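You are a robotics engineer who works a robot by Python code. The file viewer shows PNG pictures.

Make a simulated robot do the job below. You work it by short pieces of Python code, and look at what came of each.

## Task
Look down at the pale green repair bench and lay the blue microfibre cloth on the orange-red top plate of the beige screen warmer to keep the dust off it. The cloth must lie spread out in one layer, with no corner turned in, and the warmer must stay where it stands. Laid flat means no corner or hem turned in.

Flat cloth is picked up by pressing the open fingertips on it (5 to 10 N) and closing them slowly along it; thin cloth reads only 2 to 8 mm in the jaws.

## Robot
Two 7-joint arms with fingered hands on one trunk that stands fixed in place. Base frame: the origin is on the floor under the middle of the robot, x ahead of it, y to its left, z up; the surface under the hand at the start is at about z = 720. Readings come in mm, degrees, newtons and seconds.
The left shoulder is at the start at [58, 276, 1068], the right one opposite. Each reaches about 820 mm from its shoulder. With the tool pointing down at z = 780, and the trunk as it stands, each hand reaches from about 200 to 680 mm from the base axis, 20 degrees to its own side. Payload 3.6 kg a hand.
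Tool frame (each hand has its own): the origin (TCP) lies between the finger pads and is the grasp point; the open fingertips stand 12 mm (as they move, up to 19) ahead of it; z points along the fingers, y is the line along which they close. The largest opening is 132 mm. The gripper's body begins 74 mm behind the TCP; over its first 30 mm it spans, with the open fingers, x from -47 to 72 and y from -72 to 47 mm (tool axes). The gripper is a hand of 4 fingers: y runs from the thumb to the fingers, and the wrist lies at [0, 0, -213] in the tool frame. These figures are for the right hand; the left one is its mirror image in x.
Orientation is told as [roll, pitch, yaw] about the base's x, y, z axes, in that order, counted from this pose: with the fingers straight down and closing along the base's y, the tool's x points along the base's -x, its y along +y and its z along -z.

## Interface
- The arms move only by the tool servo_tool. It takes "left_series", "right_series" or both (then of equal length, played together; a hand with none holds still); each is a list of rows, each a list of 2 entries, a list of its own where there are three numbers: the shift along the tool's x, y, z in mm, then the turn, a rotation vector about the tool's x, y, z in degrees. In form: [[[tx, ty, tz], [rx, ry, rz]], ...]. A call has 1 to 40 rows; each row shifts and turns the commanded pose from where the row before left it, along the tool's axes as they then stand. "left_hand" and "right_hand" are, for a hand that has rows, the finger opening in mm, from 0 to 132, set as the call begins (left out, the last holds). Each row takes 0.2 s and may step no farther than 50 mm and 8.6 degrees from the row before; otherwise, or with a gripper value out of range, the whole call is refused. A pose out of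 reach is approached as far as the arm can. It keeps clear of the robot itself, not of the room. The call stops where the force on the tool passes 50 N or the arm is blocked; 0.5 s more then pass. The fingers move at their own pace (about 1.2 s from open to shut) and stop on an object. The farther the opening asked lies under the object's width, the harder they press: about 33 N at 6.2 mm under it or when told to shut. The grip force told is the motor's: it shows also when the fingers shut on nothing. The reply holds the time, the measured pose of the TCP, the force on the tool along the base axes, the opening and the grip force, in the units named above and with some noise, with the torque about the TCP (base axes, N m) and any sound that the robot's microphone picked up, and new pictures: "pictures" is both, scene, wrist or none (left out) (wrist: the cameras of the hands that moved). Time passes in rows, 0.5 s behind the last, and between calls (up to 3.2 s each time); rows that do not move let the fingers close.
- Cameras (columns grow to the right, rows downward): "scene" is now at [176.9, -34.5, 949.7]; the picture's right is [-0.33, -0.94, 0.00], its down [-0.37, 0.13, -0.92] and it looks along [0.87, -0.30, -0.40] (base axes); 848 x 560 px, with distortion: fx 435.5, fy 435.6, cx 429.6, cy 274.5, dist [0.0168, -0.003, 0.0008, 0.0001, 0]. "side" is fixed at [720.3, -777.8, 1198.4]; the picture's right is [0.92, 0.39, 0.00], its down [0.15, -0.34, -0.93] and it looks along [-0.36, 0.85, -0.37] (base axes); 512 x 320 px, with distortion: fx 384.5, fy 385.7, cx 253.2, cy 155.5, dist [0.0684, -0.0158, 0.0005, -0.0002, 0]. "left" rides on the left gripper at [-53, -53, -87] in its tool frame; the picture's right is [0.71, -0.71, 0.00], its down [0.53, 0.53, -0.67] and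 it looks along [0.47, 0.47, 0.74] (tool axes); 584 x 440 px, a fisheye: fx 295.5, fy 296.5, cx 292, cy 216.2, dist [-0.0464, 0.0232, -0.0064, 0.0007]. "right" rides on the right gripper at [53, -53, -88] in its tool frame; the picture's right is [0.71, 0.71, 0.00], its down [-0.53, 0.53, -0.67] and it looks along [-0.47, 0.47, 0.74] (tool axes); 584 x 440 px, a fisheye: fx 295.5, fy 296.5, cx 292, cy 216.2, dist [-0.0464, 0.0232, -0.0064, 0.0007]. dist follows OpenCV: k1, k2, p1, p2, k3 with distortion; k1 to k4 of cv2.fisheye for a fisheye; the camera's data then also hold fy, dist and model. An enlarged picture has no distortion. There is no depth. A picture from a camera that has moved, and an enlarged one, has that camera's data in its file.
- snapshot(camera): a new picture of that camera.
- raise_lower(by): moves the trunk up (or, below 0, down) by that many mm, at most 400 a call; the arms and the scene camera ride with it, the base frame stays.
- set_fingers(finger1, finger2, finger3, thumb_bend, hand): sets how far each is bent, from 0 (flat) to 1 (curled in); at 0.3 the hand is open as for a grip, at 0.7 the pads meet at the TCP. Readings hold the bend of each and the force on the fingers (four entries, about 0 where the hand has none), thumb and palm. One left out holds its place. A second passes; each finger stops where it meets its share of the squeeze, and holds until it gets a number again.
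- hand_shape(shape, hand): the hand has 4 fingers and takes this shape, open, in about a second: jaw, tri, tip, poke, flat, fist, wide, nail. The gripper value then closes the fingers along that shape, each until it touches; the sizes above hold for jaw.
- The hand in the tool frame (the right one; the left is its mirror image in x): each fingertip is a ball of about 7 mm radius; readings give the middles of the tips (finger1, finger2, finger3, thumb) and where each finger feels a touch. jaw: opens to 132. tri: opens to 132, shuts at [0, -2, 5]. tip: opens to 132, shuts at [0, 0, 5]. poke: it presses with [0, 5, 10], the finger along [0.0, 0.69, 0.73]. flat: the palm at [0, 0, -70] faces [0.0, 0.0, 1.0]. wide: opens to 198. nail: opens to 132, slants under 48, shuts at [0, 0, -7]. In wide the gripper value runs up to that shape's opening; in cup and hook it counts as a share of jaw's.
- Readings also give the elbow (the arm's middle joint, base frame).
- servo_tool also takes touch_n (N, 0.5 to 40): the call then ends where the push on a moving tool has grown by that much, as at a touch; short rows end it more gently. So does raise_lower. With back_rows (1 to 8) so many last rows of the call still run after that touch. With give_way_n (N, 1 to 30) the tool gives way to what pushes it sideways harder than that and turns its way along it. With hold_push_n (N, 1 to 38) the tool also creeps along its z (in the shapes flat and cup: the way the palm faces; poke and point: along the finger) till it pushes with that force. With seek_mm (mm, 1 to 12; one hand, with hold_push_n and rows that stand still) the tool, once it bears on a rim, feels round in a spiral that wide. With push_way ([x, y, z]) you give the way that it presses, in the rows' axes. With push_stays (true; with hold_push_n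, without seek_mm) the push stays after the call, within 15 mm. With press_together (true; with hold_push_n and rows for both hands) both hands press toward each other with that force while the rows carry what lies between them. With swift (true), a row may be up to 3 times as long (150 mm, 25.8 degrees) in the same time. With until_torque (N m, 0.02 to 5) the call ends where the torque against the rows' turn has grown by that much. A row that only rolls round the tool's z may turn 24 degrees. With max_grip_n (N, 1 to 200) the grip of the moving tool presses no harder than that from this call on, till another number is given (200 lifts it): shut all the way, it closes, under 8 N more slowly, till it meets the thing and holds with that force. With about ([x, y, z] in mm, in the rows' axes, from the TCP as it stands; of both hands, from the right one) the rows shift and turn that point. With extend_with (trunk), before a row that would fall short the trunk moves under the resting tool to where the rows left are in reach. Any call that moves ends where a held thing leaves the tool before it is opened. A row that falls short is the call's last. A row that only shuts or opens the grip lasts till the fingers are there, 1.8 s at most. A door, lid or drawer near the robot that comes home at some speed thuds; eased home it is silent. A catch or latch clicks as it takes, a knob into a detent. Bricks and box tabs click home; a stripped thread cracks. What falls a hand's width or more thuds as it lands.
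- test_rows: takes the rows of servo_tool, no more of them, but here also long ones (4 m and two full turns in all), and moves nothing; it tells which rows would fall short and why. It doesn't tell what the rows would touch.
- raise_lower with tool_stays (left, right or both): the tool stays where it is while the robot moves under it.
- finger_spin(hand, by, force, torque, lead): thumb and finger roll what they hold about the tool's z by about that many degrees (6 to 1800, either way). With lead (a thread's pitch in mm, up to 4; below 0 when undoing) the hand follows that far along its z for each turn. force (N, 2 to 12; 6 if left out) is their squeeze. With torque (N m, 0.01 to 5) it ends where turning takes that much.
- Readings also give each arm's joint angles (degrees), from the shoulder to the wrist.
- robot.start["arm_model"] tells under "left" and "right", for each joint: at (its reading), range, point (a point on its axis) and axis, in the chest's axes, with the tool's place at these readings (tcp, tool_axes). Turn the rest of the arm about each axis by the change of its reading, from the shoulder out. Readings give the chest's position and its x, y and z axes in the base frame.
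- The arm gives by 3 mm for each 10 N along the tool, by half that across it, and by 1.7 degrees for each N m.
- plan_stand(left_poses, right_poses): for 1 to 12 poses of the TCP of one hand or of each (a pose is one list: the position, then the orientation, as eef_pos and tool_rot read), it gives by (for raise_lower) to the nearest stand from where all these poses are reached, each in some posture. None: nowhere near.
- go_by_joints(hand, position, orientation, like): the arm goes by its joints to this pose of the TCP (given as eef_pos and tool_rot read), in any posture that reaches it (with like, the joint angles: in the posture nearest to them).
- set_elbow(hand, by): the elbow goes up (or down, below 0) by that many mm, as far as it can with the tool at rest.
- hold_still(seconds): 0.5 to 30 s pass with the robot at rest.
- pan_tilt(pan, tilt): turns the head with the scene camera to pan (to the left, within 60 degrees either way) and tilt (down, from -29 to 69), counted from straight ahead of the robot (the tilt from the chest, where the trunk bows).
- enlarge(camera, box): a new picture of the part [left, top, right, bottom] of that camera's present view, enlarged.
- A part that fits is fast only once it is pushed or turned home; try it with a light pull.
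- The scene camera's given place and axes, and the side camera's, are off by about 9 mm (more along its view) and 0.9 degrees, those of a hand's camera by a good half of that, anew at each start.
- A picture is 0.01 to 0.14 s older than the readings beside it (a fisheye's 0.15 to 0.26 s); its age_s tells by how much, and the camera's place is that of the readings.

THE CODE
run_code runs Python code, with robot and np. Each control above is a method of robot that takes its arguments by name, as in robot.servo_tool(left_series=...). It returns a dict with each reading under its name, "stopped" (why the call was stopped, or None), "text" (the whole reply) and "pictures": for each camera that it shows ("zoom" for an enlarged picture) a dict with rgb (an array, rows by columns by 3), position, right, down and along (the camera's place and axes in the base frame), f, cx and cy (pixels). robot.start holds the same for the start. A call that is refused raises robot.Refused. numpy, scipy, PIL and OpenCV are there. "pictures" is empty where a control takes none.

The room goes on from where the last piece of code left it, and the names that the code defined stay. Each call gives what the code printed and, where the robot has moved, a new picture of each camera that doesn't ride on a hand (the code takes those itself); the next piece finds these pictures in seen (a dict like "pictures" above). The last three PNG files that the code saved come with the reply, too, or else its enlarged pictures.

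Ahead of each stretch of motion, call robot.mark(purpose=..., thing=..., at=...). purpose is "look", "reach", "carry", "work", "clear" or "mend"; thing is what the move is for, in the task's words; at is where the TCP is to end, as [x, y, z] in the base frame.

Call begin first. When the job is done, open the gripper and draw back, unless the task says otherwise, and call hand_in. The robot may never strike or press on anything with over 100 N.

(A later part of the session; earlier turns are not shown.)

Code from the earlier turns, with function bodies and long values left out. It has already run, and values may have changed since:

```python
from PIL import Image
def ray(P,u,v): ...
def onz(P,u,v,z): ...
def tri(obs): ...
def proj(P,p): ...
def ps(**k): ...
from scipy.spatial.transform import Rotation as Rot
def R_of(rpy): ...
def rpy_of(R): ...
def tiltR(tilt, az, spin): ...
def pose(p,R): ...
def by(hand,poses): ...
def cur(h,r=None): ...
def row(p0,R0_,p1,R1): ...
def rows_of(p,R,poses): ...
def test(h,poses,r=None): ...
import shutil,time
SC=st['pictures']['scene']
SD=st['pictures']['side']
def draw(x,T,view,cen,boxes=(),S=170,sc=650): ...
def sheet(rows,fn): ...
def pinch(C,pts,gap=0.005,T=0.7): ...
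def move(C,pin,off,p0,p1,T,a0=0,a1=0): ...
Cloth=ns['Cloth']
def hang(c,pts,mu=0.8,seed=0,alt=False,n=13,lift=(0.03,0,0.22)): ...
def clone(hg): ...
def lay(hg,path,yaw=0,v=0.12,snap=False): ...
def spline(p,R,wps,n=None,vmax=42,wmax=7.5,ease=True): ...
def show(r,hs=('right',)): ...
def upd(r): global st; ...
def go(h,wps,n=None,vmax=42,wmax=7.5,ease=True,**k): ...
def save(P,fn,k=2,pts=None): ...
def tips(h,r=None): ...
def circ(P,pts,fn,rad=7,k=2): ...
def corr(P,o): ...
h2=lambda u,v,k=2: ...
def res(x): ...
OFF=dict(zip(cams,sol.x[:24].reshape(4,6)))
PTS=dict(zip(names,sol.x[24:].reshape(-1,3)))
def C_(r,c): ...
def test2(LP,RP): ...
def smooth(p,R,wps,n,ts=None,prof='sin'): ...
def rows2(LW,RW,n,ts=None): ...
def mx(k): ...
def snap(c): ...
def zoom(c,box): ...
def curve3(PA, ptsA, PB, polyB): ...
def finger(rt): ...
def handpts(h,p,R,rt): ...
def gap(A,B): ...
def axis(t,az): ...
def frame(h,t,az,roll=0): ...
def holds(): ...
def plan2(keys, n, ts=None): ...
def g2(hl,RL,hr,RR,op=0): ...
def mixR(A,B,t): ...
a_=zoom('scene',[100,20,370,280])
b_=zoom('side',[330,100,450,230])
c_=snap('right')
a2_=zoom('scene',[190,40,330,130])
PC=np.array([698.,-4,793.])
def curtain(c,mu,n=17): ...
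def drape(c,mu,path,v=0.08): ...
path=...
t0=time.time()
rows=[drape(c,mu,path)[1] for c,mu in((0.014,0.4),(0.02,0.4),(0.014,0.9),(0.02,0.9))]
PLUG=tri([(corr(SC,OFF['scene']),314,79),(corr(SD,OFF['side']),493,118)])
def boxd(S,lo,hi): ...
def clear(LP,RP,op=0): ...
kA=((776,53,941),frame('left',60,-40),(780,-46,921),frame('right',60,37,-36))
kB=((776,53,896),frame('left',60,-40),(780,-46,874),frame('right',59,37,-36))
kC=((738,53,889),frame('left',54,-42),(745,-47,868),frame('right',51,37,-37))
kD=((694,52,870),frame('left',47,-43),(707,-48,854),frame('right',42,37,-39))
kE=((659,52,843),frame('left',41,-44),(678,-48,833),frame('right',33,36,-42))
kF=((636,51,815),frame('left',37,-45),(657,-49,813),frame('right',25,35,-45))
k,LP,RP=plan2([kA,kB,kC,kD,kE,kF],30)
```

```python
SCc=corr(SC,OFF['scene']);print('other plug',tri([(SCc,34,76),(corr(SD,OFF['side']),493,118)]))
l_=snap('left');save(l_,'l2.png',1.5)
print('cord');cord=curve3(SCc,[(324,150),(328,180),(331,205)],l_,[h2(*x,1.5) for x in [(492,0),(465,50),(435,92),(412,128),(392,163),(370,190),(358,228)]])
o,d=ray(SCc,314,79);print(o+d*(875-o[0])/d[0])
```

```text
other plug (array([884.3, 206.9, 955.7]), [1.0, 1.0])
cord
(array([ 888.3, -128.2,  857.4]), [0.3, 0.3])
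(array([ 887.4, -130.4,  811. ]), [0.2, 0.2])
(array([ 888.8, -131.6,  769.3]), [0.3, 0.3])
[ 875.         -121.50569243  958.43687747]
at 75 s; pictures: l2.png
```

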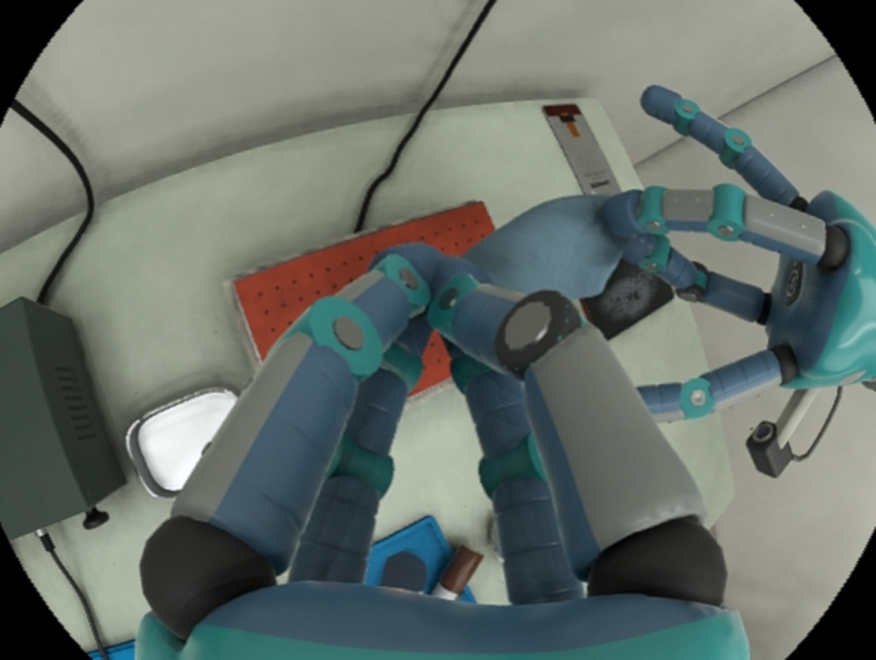

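```python
PLUG=(np.array([884,-123,958.]),0)
k,LP,RP=plan2([kA],13);clear(LP,RP)
robot.mark(purpose='carry',thing='blue microfibre cloth',at=[float(x) for x in RP[-1][0]])
r=upd(robot.servo_tool(**k));show(r,('left','right'))
b_=zoom('side',[350,120,470,250]);c_=snap('right');a_=zoom('scene',[110,40,380,280])
pl=[PTS[n] for n in('pnl','pnr','pfr','pfl')]
save(a_,'a0.png',1.3,pts=pl);save(b_,'a1.png',2,pts=pl);save(c_,'a2.png',1.5,pts=pl)
```

```text
hand gap [35, 35, 36, 36, 37, 37, 38, 38, 38, 39, 39, 39, 39]
hold dist [100. 100. 100. 100. 100. 101. 101. 101. 101. 101. 101. 101. 101.]
{'left_series': array([11.1,  0.8]), 'right_series': array([11.7,  1.3])}
warmer L [156, 152, 146, 139, 131, 126, 124, 124] R [143, 138, 130, 120, 106, 97, 93, 93]
body L [172, 168, 162, 155, 147, 142, 140, 140] R [159, 154, 146, 136, 122, 113, 109, 109]
plug L [220, 213, 201, 187, 175, 167, 165, 165] R [113, 103, 86, 64, 45, 31, 26, 26]
bottle L [137, 139, 145, 153, 151, 152, 152, 152] R [177, 182, 193, 208, 223, 235, 239, 239]
stopped None t 78.0
left {'eef_pos': [771.0, 57.9, 944.1], 'tool_rot': [-58.0, -19.1, 38.2], 'wrist_force': [-0.5, -0.2, 0.1], 'wrist_torque': [-0.01, 0.0, 0.0], 'grip_width': 0.0, 'grip_force': 8.9, 'shape': 'jaw', 'bend': [0.69, 0.65, 0.66, 0.7], 'finger forces': [0.0, 0.0, 0.0, 0.0, 0.0, 0.0], 'fingertips': [[-5.0, -0.6, 8.9], [0.6, 9.0, 9.0], [8.8, -0.4, 9.4], [0.1, -1.1, 5.6]], 'joint angles': [83.0, 23.9, -47.7, 42.7, -100.7, 39.9, -37.3], 'elbow': [367.3, 297.5, 1024.1]}
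right {'eef_pos': [777.2, -47.2, 923.6], 'tool_rot': [58.8, -13.3, -45.5], 'wrist_force': [0.2, 0.5, -1.0], 'wrist_torque': [-0.03, 0.02, -0.01], 'grip_width': 0.0, 'grip_force': 12.4, 'shape': 'tip', 'bend': [0.27, 0.69, 0.27, 0.7], 'finger forces': [0.0, 0.0, 0.1, 0.1, 0.1, 0.0], 'fingertips': [[76.1, 0.3, 3.8], [-0.3, 7.1, 6.2], [-75.8, 0.1, 4.0], [-0.6, -5.6, 5.2]], 'joint angles': [82.6, 21.3, -49.5, 40.8, 73.9, -36.7, -24.2], 'elbow': [366.7, -283.2, 1012.2]}
at 78 s; pictures: scene, side, a0.png, a1.png, a2.png
```

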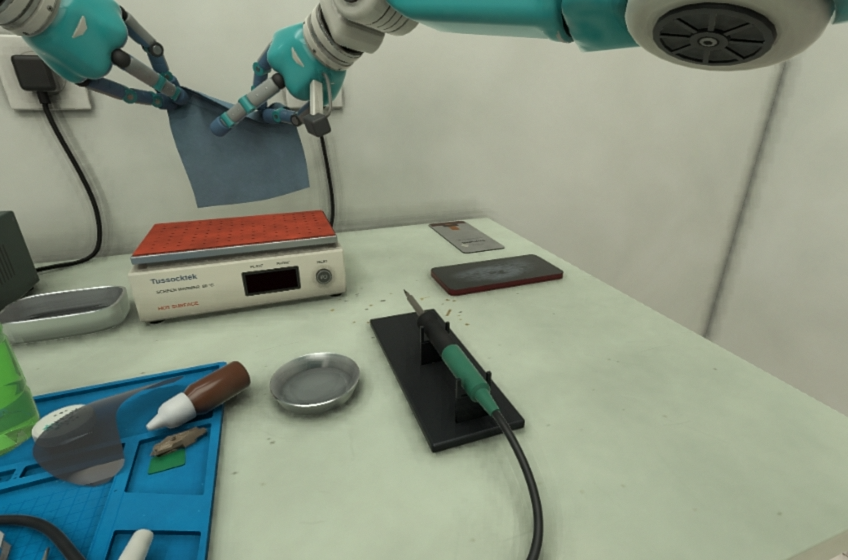

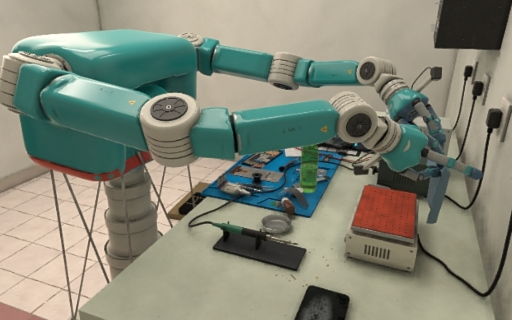

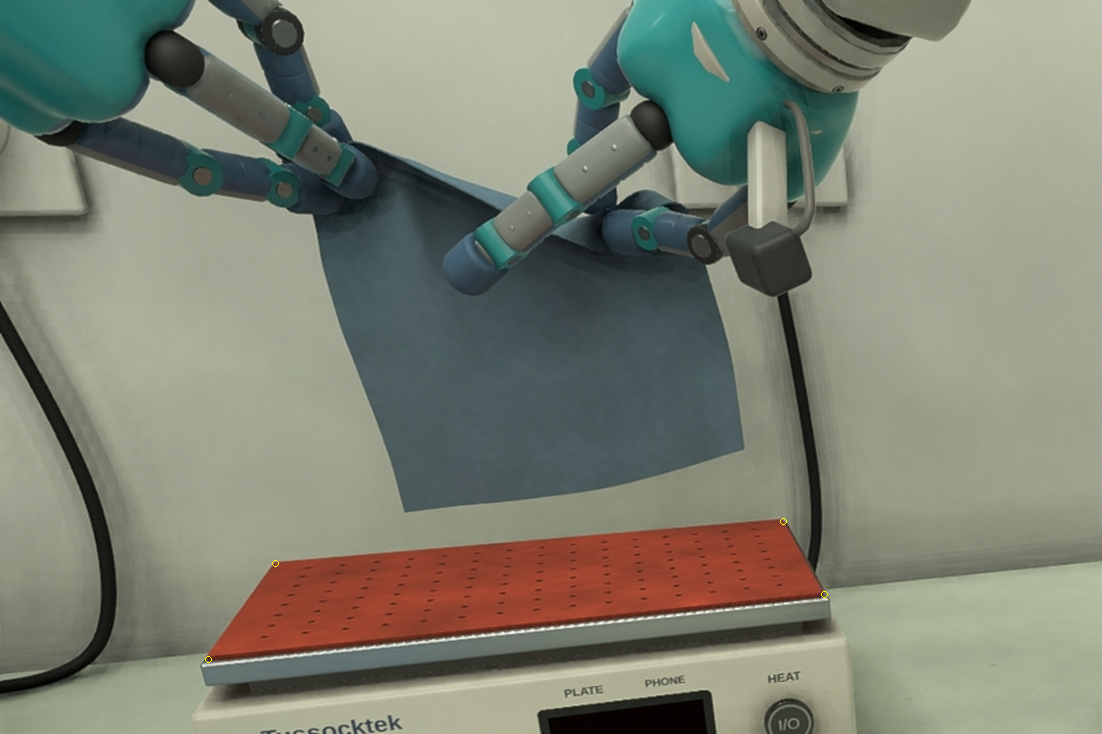

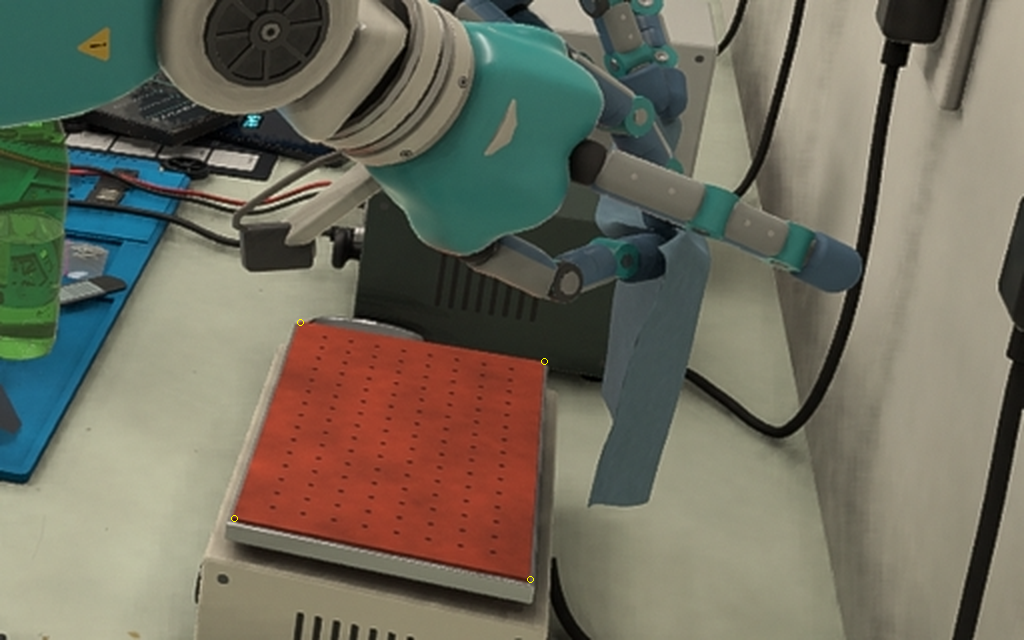

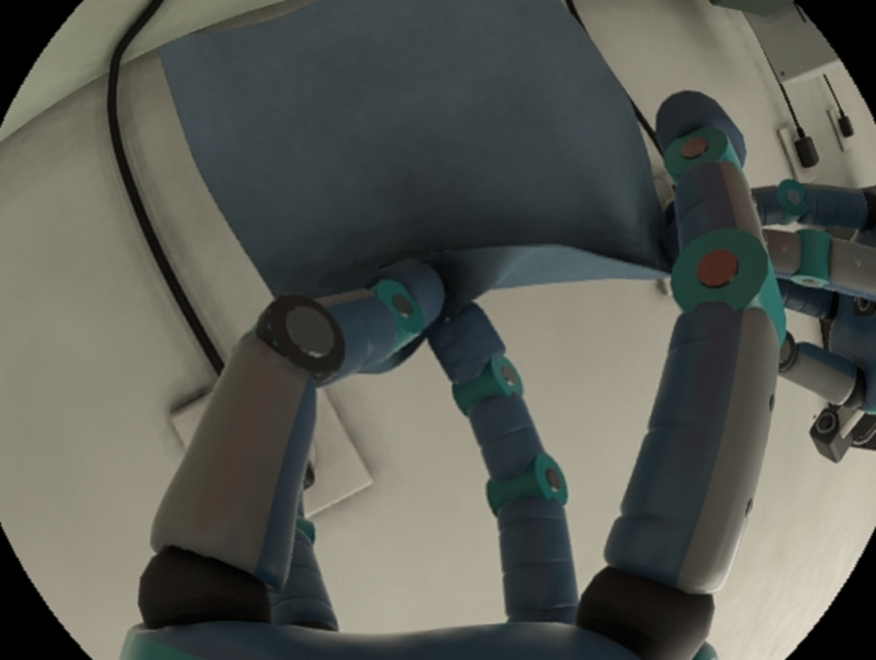

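```python
print('FR',tri([(a_,*h2(744,449,1.3)),(b_,*h2(588,505))]),'FL',tri([(a_,*h2(404,512,1.3)),(b_,*h2(602,400))]))
kB=((772,53,893),frame('left',59,-40),(776,-46,869),frame('right',58,37,-36))
kC=((738,53,886),frame('left',54,-42),(746,-47,862),frame('right',51,37,-37))
kD=((695,53,869),frame('left',47,-43),(710,-47,850),frame('right',42,37,-39))
kE=((663,53,844),frame('left',41,-44),(683,-47,832),frame('right',33,36,-42))
kF=((644,53,823),frame('left',38,-45),(667,-47,819),frame('right',27,35,-44))
k,LP,RP=plan2([kB,kC,kD,kE,kF],30,ts=[0.26,0.44,0.66,0.86,1]);clear(LP,RP);t=robot.test_rows(**k)['text'];print(t[:100]);assert t.startswith('every row')
robot.mark(purpose='carry',thing='blue microfibre cloth',at=[float(x) for x in RP[-1][0]])
r=upd(robot.servo_tool(**k));show(r,('left','right'))
b_=zoom('side',[325,160,445,275]);c_=snap('right');a_=zoom('scene',[110,150,370,310]);l_=snap('left')
save(a_,'a0.png',1.3,pts=pl);save(b_,'a1.png',2,pts=pl)
Image.fromarray(np.hstack([l_['rgb'],c_['rgb']])).resize((1752,660),Image.LANCZOS).save('a2.png')
```

```text
FR (array([769. , -88.8, 822.7]), [0.0, 0.0]) FL (array([777.1,  47.6, 802.9]), [1.7, 1.7])
hand gap [38, 38, 38, 39, 39, 40, 40, 40, 41, 41, 41, 40, 40, 39, 38, 36, 35, 33, 32, 31, 30, 29, 28, 27, 26, 26, 25, 25, 25, 24]
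hold dist [100. 100. 101. 101. 101. 101. 101. 101. 102. 102. 102. 103. 103. 103.
 103. 103. 103. 103. 103. 103. 103. 103. 103. 103. 103. 103. 103. 103.
 103. 103.]
{'left_series': array([11.9,  1.9]), 'right_series': array([10.5,  2.2])}
warmer L [123, 117, 107, 94, 82, 75, 73, 69, 62, 53, 43, 34, 25, 19, 15, 15] R [93, 87, 76, 63, 50, 48, 48, 46, 42, 36, 28, 23, 18, 14, 12, 12]
body L [139, 133, 123, 110, 97, 91, 89, 85, 78, 69, 59, 50, 41, 35, 31, 31] R [109, 103, 92, 79, 66, 64, 64, 62, 58, 52, 44, 37, 34, 30, 28, 28]
plug L [166, 166, 165, 165, 166, 168, 180, 194, 208, 220, 230, 238, 244, 248, 250, 251] R [25, 25, 25, 26, 28, 32, 51, 69, 86, 101, 113, 122, 129, 133, 136, 136]
bottle L [151, 147, 139, 129, 120, 116, 111, 106, 100, 87, 75, 65, 57, 52, 50, 50] R [240, 239, 238, 238, 236, 232, 217, 202, 188, 176, 167, 161, 156, 153, 152, 151]
every row is in reach
left fingertips at the last pose, as now bent (base frame): [[649.0, 54.0, 823
stopped None t 87.6
left {'eef_pos': [640.5, 54.8, 829.8], 'tool_rot': [-38.0, -4.4, 39.6], 'wrist_force': [0.2, -0.6, -1.1], 'wrist_torque': [0.05, -0.02, 0.02], 'grip_width': 0.0, 'grip_force': 9.4, 'shape': 'jaw', 'bend': [0.69, 0.65, 0.66, 0.7], 'finger forces': [0.0, 0.0, 0.0, 0.0, 0.1, 0.0], 'fingertips': [[-5.0, -0.6, 8.9], [0.6, 9.0, 9.0], [8.8, -0.4, 9.4], [0.1, -1.1, 5.6]], 'joint angles': [73.5, 33.2, -58.0, 75.6, -112.5, 57.0, 2.5], 'elbow': [350.1, 357.4, 984.4]}
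right {'eef_pos': [663.4, -49.7, 824.2], 'tool_rot': [26.7, -5.6, -44.1], 'wrist_force': [0.7, -0.1, 0.8], 'wrist_torque': [0.03, 0.04, 0.02], 'grip_width': 0.0, 'grip_force': 11.9, 'shape': 'tip', 'bend': [0.27, 0.69, 0.27, 0.7], 'finger forces': [0.0, 0.1, 0.1, 0.0, 0.1, 0.1], 'fingertips': [[76.1, 0.3, 3.8], [-0.3, 7.1, 6.2], [-75.8, 0.1, 4.0], [-0.6, -5.6, 5.2]], 'joint angles': [81.3, 23.7, -60.1, 57.5, 68.8, -66.7, 0.9], 'elbow': [364.8, -296.0, 1007.1]}
at 88 s; pictures: scene, side, a0.png, a1.png, a2.png
```

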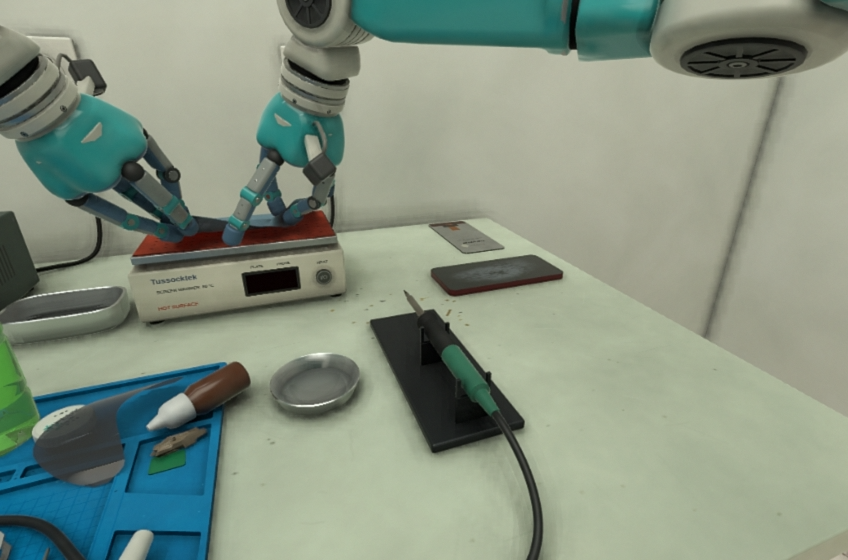

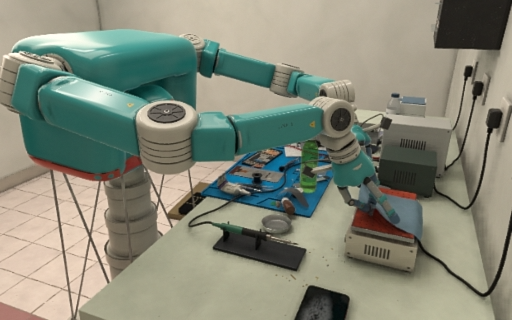

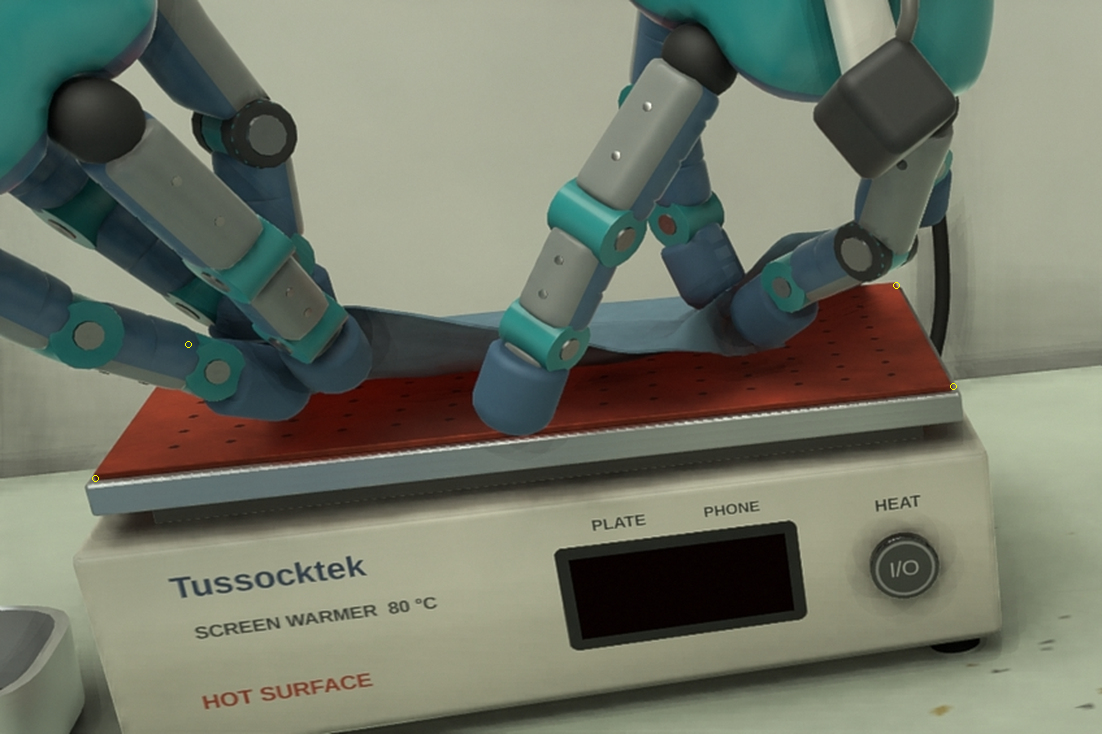

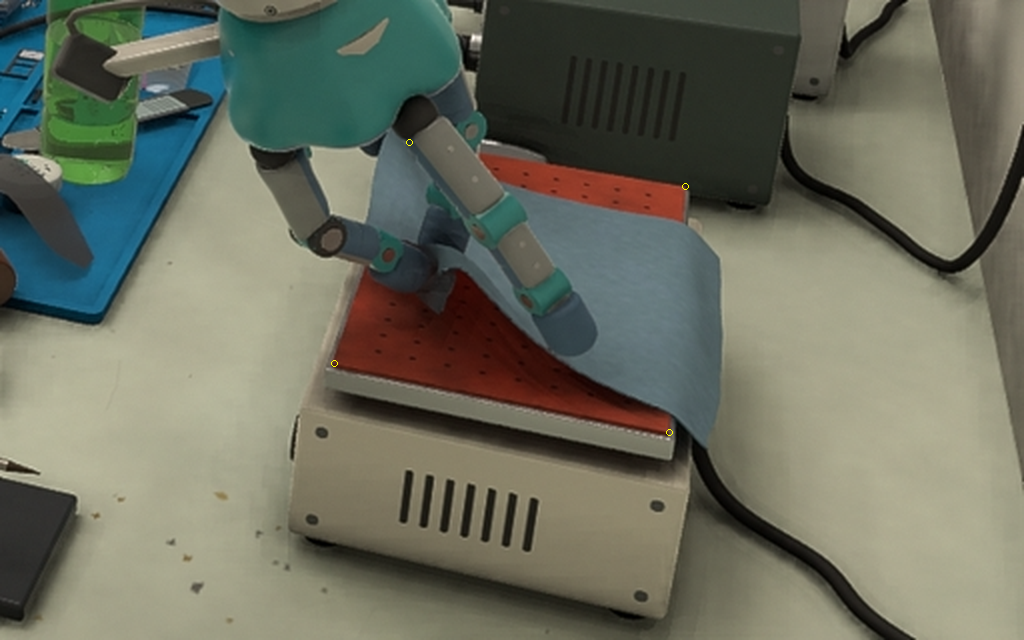

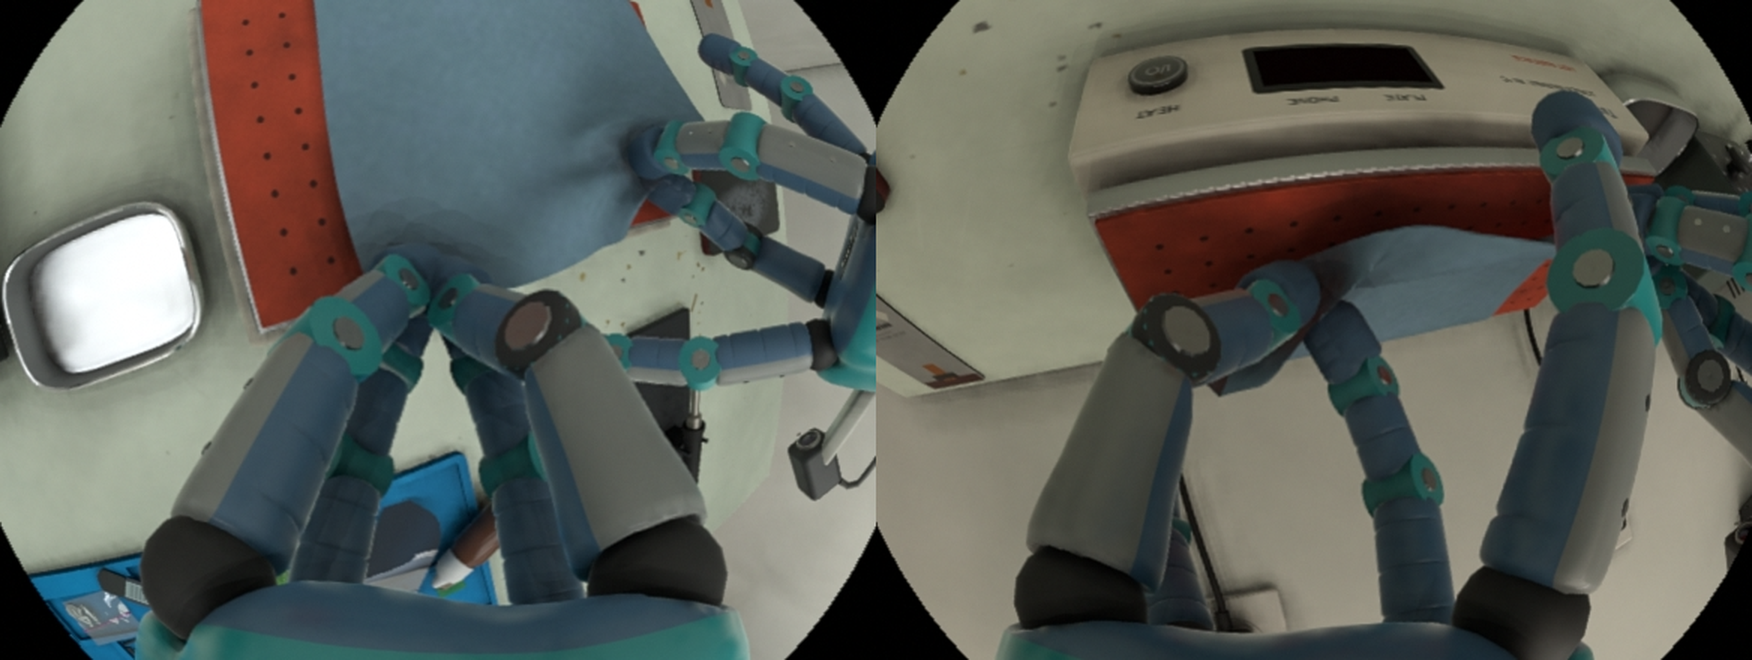

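```python
print('FR',onz(b_,*h2(707,450),783).round(),'FL',onz(b_,*h2(719,257),786).round())
b2=zoom('side',[350,190,410,240]);a2_=zoom('scene',[245,180,335,240]);c2=zoom('right',[170,110,420,300])
save(a2_,'a0.png',1);save(b2,'a1.png',2);save(c2,'a2.png',1.6)
print([x.round(1) for x in holds()[::2]])
```

```text
FR [766. -89. 783.] FL [768.  50. 786.]
[array([643.6,  51.7, 824.3]), array([665.5, -48.2, 819.1])]
at 89 s; pictures: a0.png, a1.png, a2.png
```

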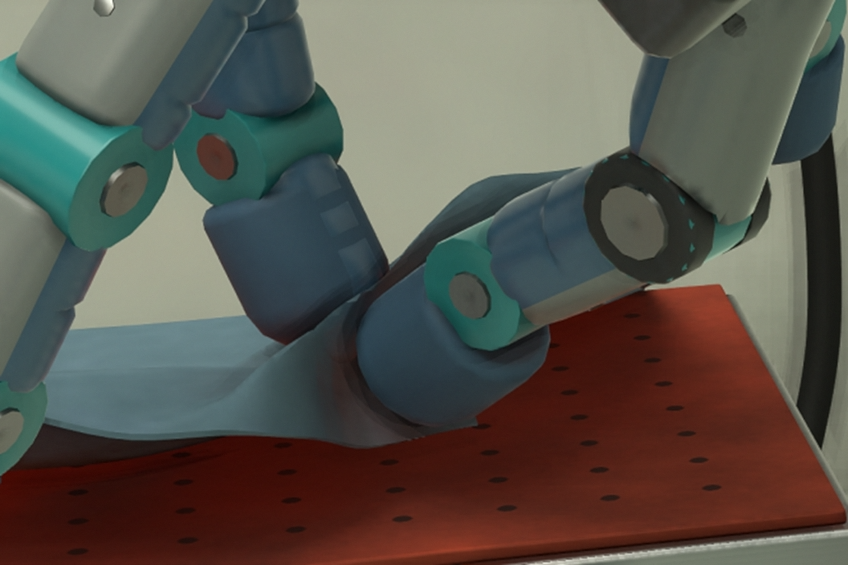

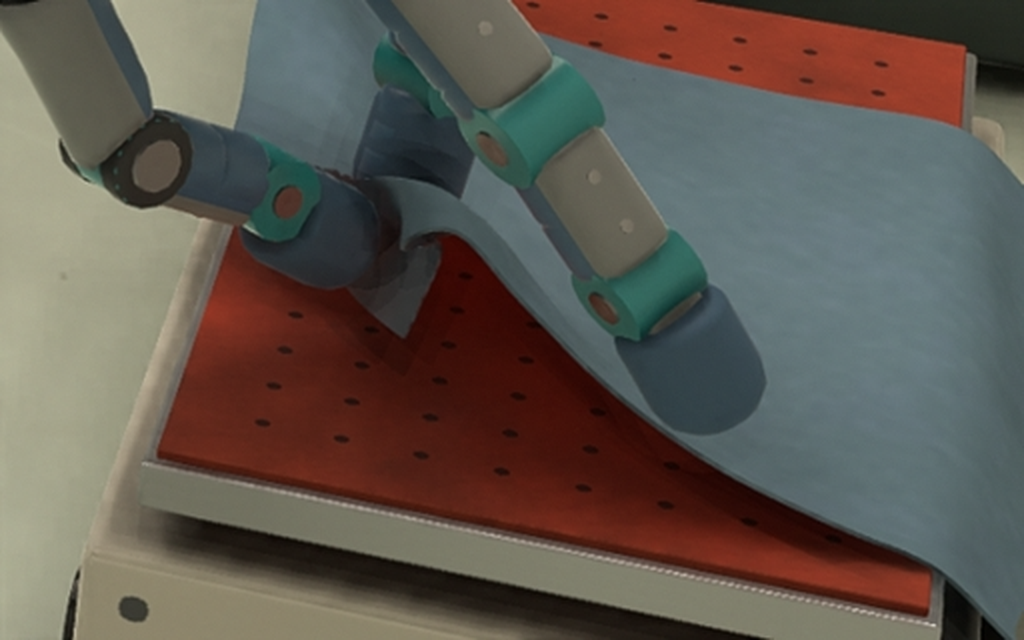

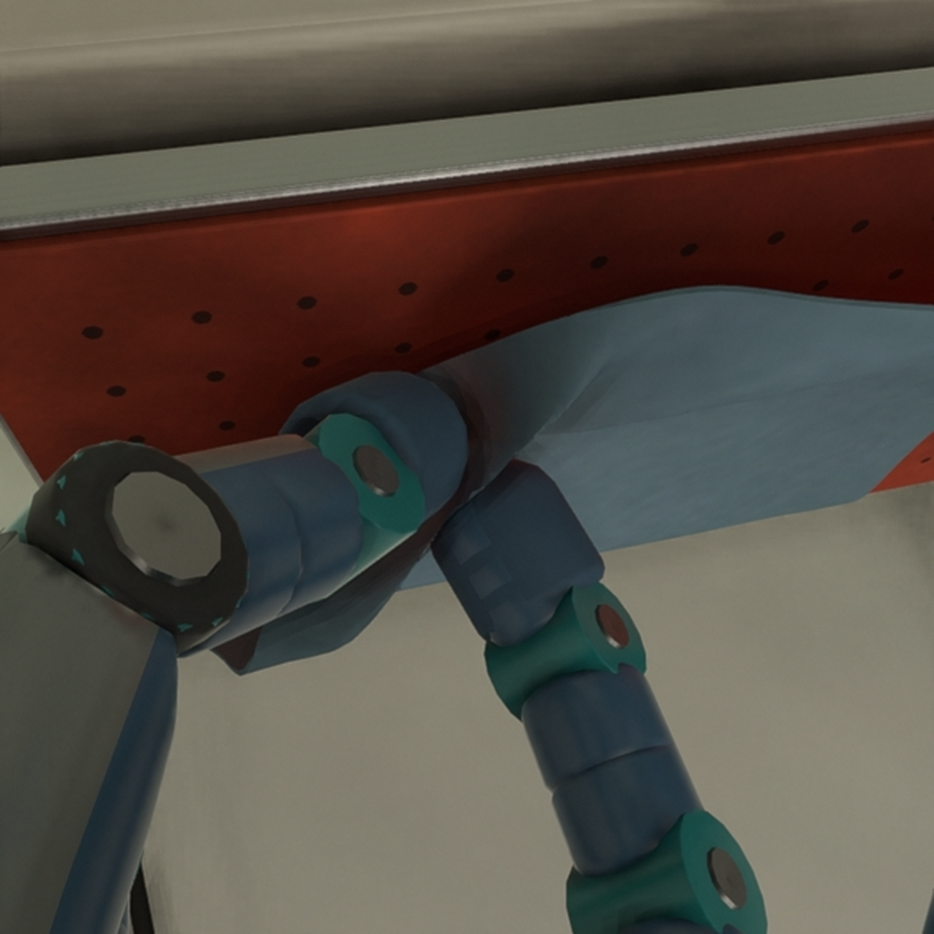

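```python
print('flap tip',tri([(a2_,476,427),(b2,*h2(404,338))]))
kG=((635,52,813),frame('left',37,-45),(657,-48,813),frame('right',24,35,-45))
k,LP,RP=plan2([kG],5);clear(LP,RP);clear(LP[-1:],RP[-1:],12);print(g2(*kG,0),g2(*kG,12));t=robot.test_rows(**k)['text'];print(t[:60]);assert t.startswith('every row')
robot.mark(purpose='carry',thing='blue microfibre cloth',at=[float(x) for x in RP[-1][0]])
r=upd(robot.servo_tool(**k));show(r,('left','right'))
p,R=cur('right')
robot.mark(purpose='clear',thing='blue microfibre cloth',at=[float(x) for x in p+[-4,-4,7]])
r=upd(robot.servo_tool(right_series=rows_of(p,R,[(p+np.array([-4,-4,7])*f,R) for f in(0,0.1,0.35,0.7,1)]),right_hand=30));show(r)
b2=zoom('side',[335,175,435,255]);a2_=zoom('scene',[130,170,350,280]);c_=snap('right');l_=snap('left')
save(a2_,'a0.png',1.3);save(b2,'a1.png',2)
Image.fromarray(np.hstack([l_['rgb'],c_['rgb']])).resize((1752,660),Image.LANCZOS).save('a2.png')
```

```text
flap tip (array([673.9, -61.7, 799.4]), [0.1, 0.1])
hand gap [25, 25, 24, 23, 23]
hold dist [102. 102. 102. 102. 102.]
{'left_series': array([4.3, 0.4]), 'right_series': array([3.2, 1. ])}
warmer L [15, 10, 8, 8] R [12, 8, 6, 6]
body L [31, 25, 21, 21] R [28, 24, 22, 22]
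plug L [251, 255, 257, 257] R [138, 143, 145, 145]
bottle L [49, 44, 40, 40] R [151, 148, 146, 146]
warmer L [8, 8] R [2, 2]
body L [16, 16] R [18, 18]
plug L [250, 250] R [136, 136]
bottle L [40, 40] R [129, 129]
23.774366928424747 10.239292077415463
every row is in reach
left fingertips at the last pose, as n
stopped None t 90.6
left {'eef_pos': [632.9, 54.6, 818.1], 'tool_rot': [-36.7, -3.6, 40.1], 'wrist_force': [-1.4, 0.5, -0.1], 'wrist_torque': [0.04, -0.03, -0.01], 'grip_width': 0.0, 'grip_force': 9.4, 'shape': 'jaw', 'bend': [0.69, 0.65, 0.66, 0.7], 'finger forces': [0.1, 0.0, 0.1, 0.0, 0.0, 0.0], 'fingertips': [[-5.0, -0.6, 8.9], [0.6, 9.0, 9.0], [8.8, -0.4, 9.4], [0.1, -1.1, 5.6]], 'joint angles': [72.8, 33.1, -58.6, 76.3, -112.8, 57.7, 4.0], 'elbow': [346.2, 360.2, 979.4]}
right {'eef_pos': [656.1, -48.5, 817.5], 'tool_rot': [23.5, -4.9, -43.4], 'wrist_force': [0.3, 0.7, -0.1], 'wrist_torque': [0.03, -0.03, 0.0], 'grip_width': 0.0, 'grip_force': 11.8, 'shape': 'tip', 'bend': [0.27, 0.69, 0.27, 0.7], 'finger forces': [0.1, 0.0, 0.0, 0.0, 0.0, 0.0], 'fingertips': [[76.1, 0.3, 3.8], [-0.3, 7.1, 6.2], [-75.8, 0.1, 4.0], [-0.6, -5.6, 5.2]], 'joint angles': [81.8, 22.5, -60.4, 56.0, 70.0, -69.4, 0.0], 'elbow': [365.9, -292.5, 1007.0]}
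stopped None t 92.6
right {'eef_pos': [651.5, -53.1, 823.5], 'tool_rot': [23.5, -4.9, -43.4], 'wrist_force': [0.2, -0.4, -0.7], 'wrist_torque': [0.05, -0.01, 0.0], 'grip_width': 31.5, 'grip_force': 0.0, 'shape': 'tip', 'bend': [0.05, 0.61, 0.05, 0.6], 'finger forces': [0.0, 0.0, 0.0, 0.0, 0.0, 0.0], 'fingertips': [[96.1, 0.4, -9.3], [-0.4, 21.2, 4.3], [-95.6, -0.6, -9.3], [0.6, -22.3, 4.3]], 'joint angles': [81.6, 24.1, -60.1, 58.8, 70.0, -70.4, 1.1], 'elbow': [365.6, -300.9, 1010.8]}
at 93 s; pictures: scene, side, a0.png, a1.png, a2.png
```

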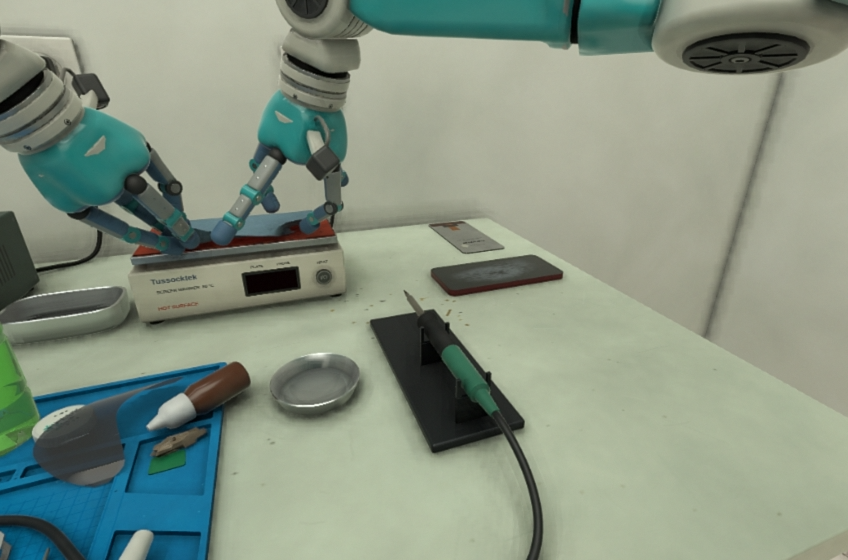

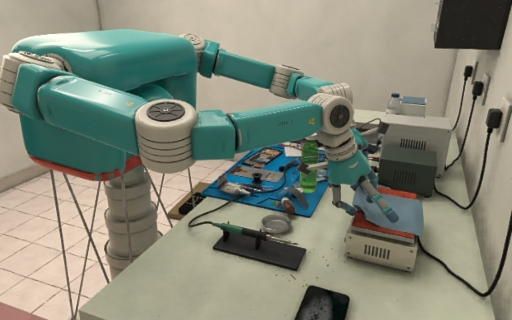

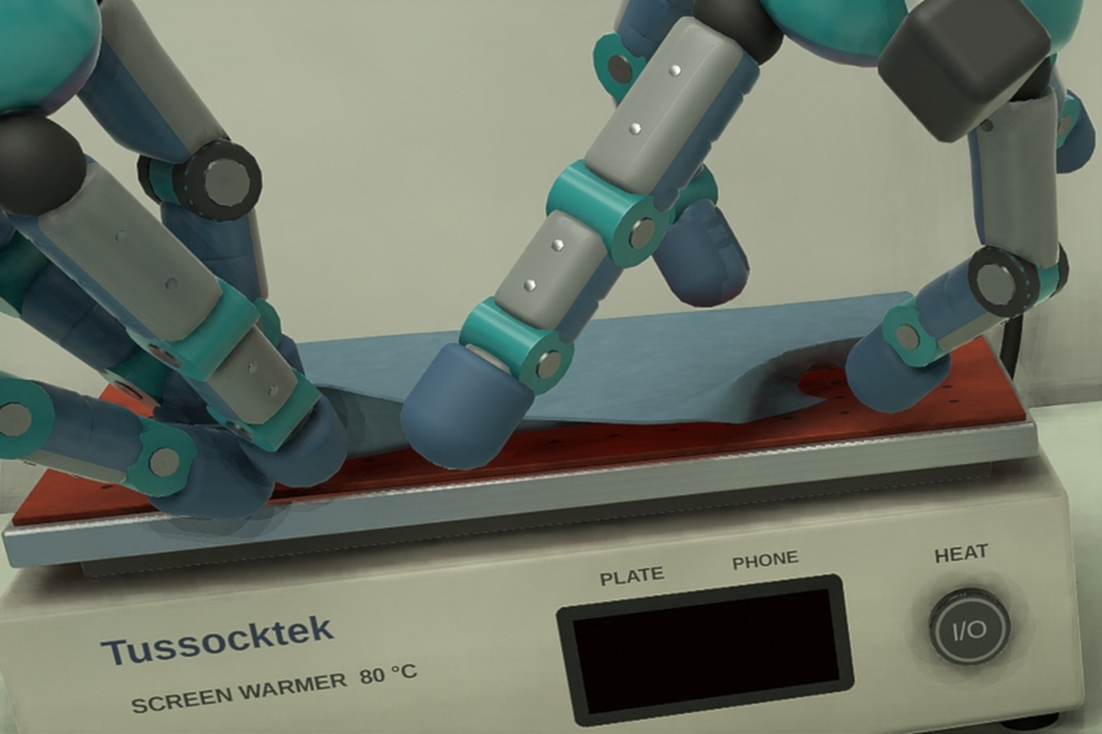

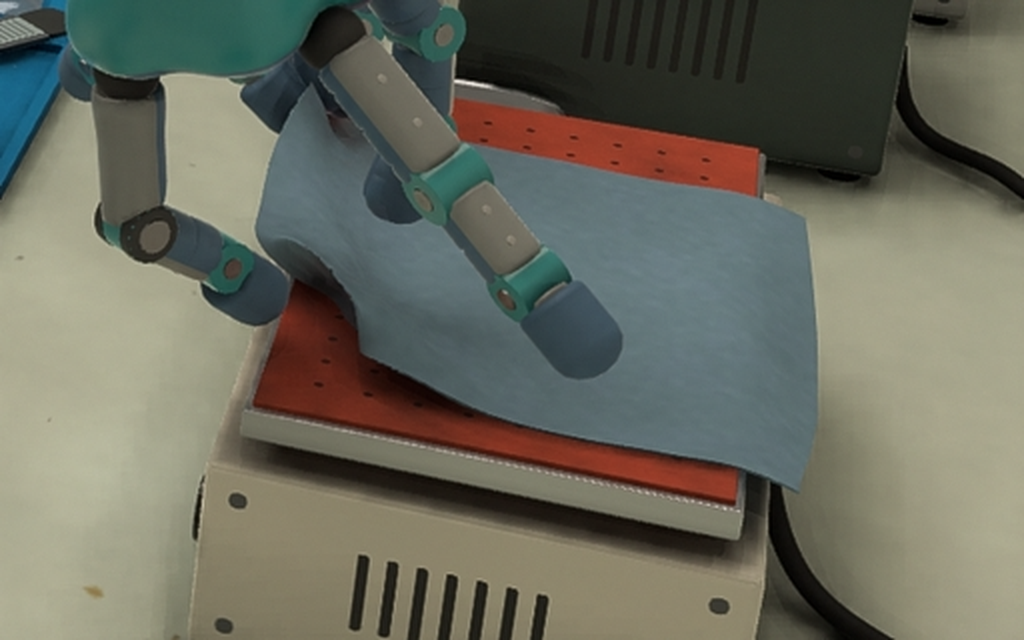

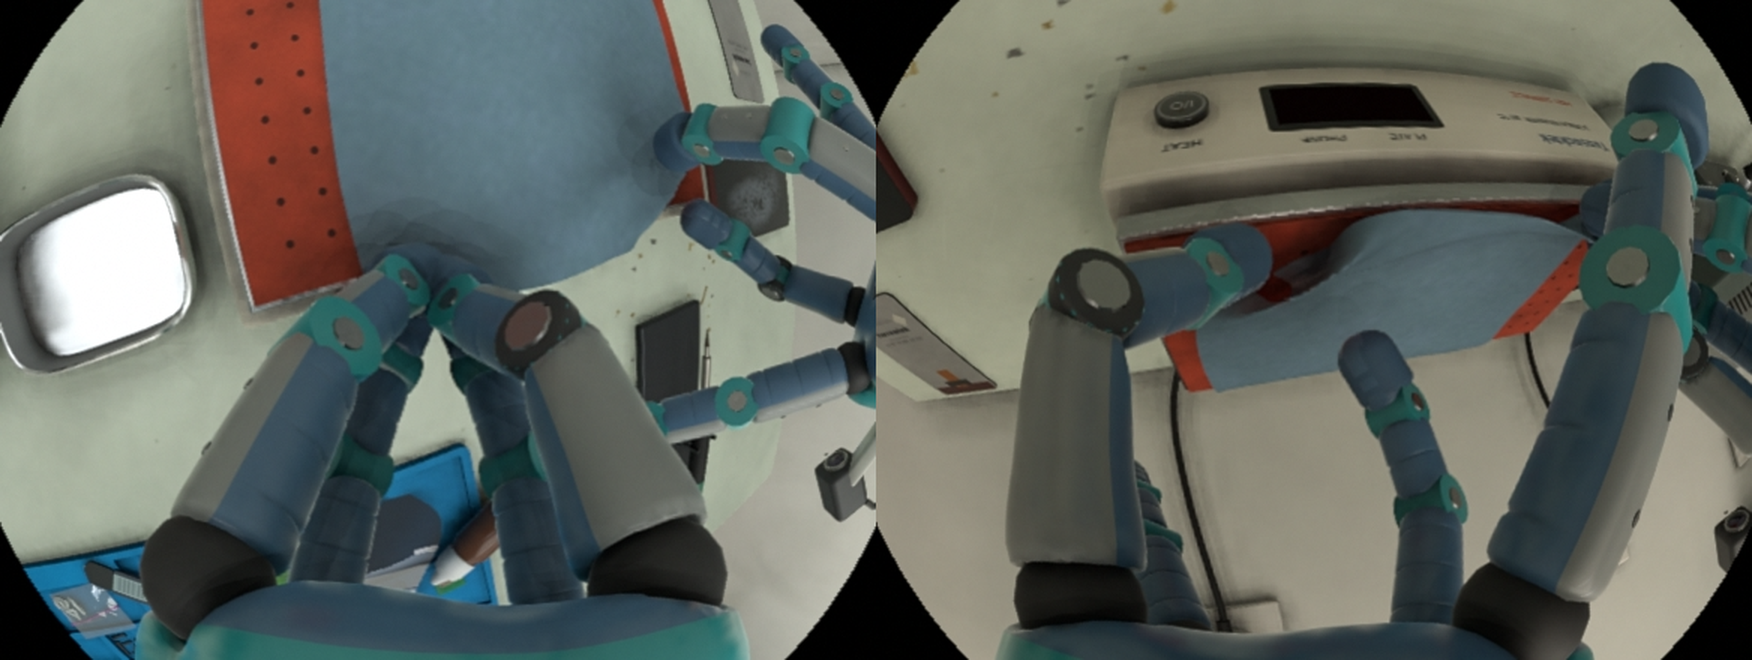

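```python
b2=zoom('side',[345,190,405,240]);a2_=zoom('scene',[245,195,335,255]);c2=zoom('right',[190,110,400,280])
save(a2_,'a0.png',1.2);save(b2,'a1.png',2);save(c2,'a2.png',1.6)
```

```text
at 97 s; pictures: a0.png, a1.png, a2.png
```

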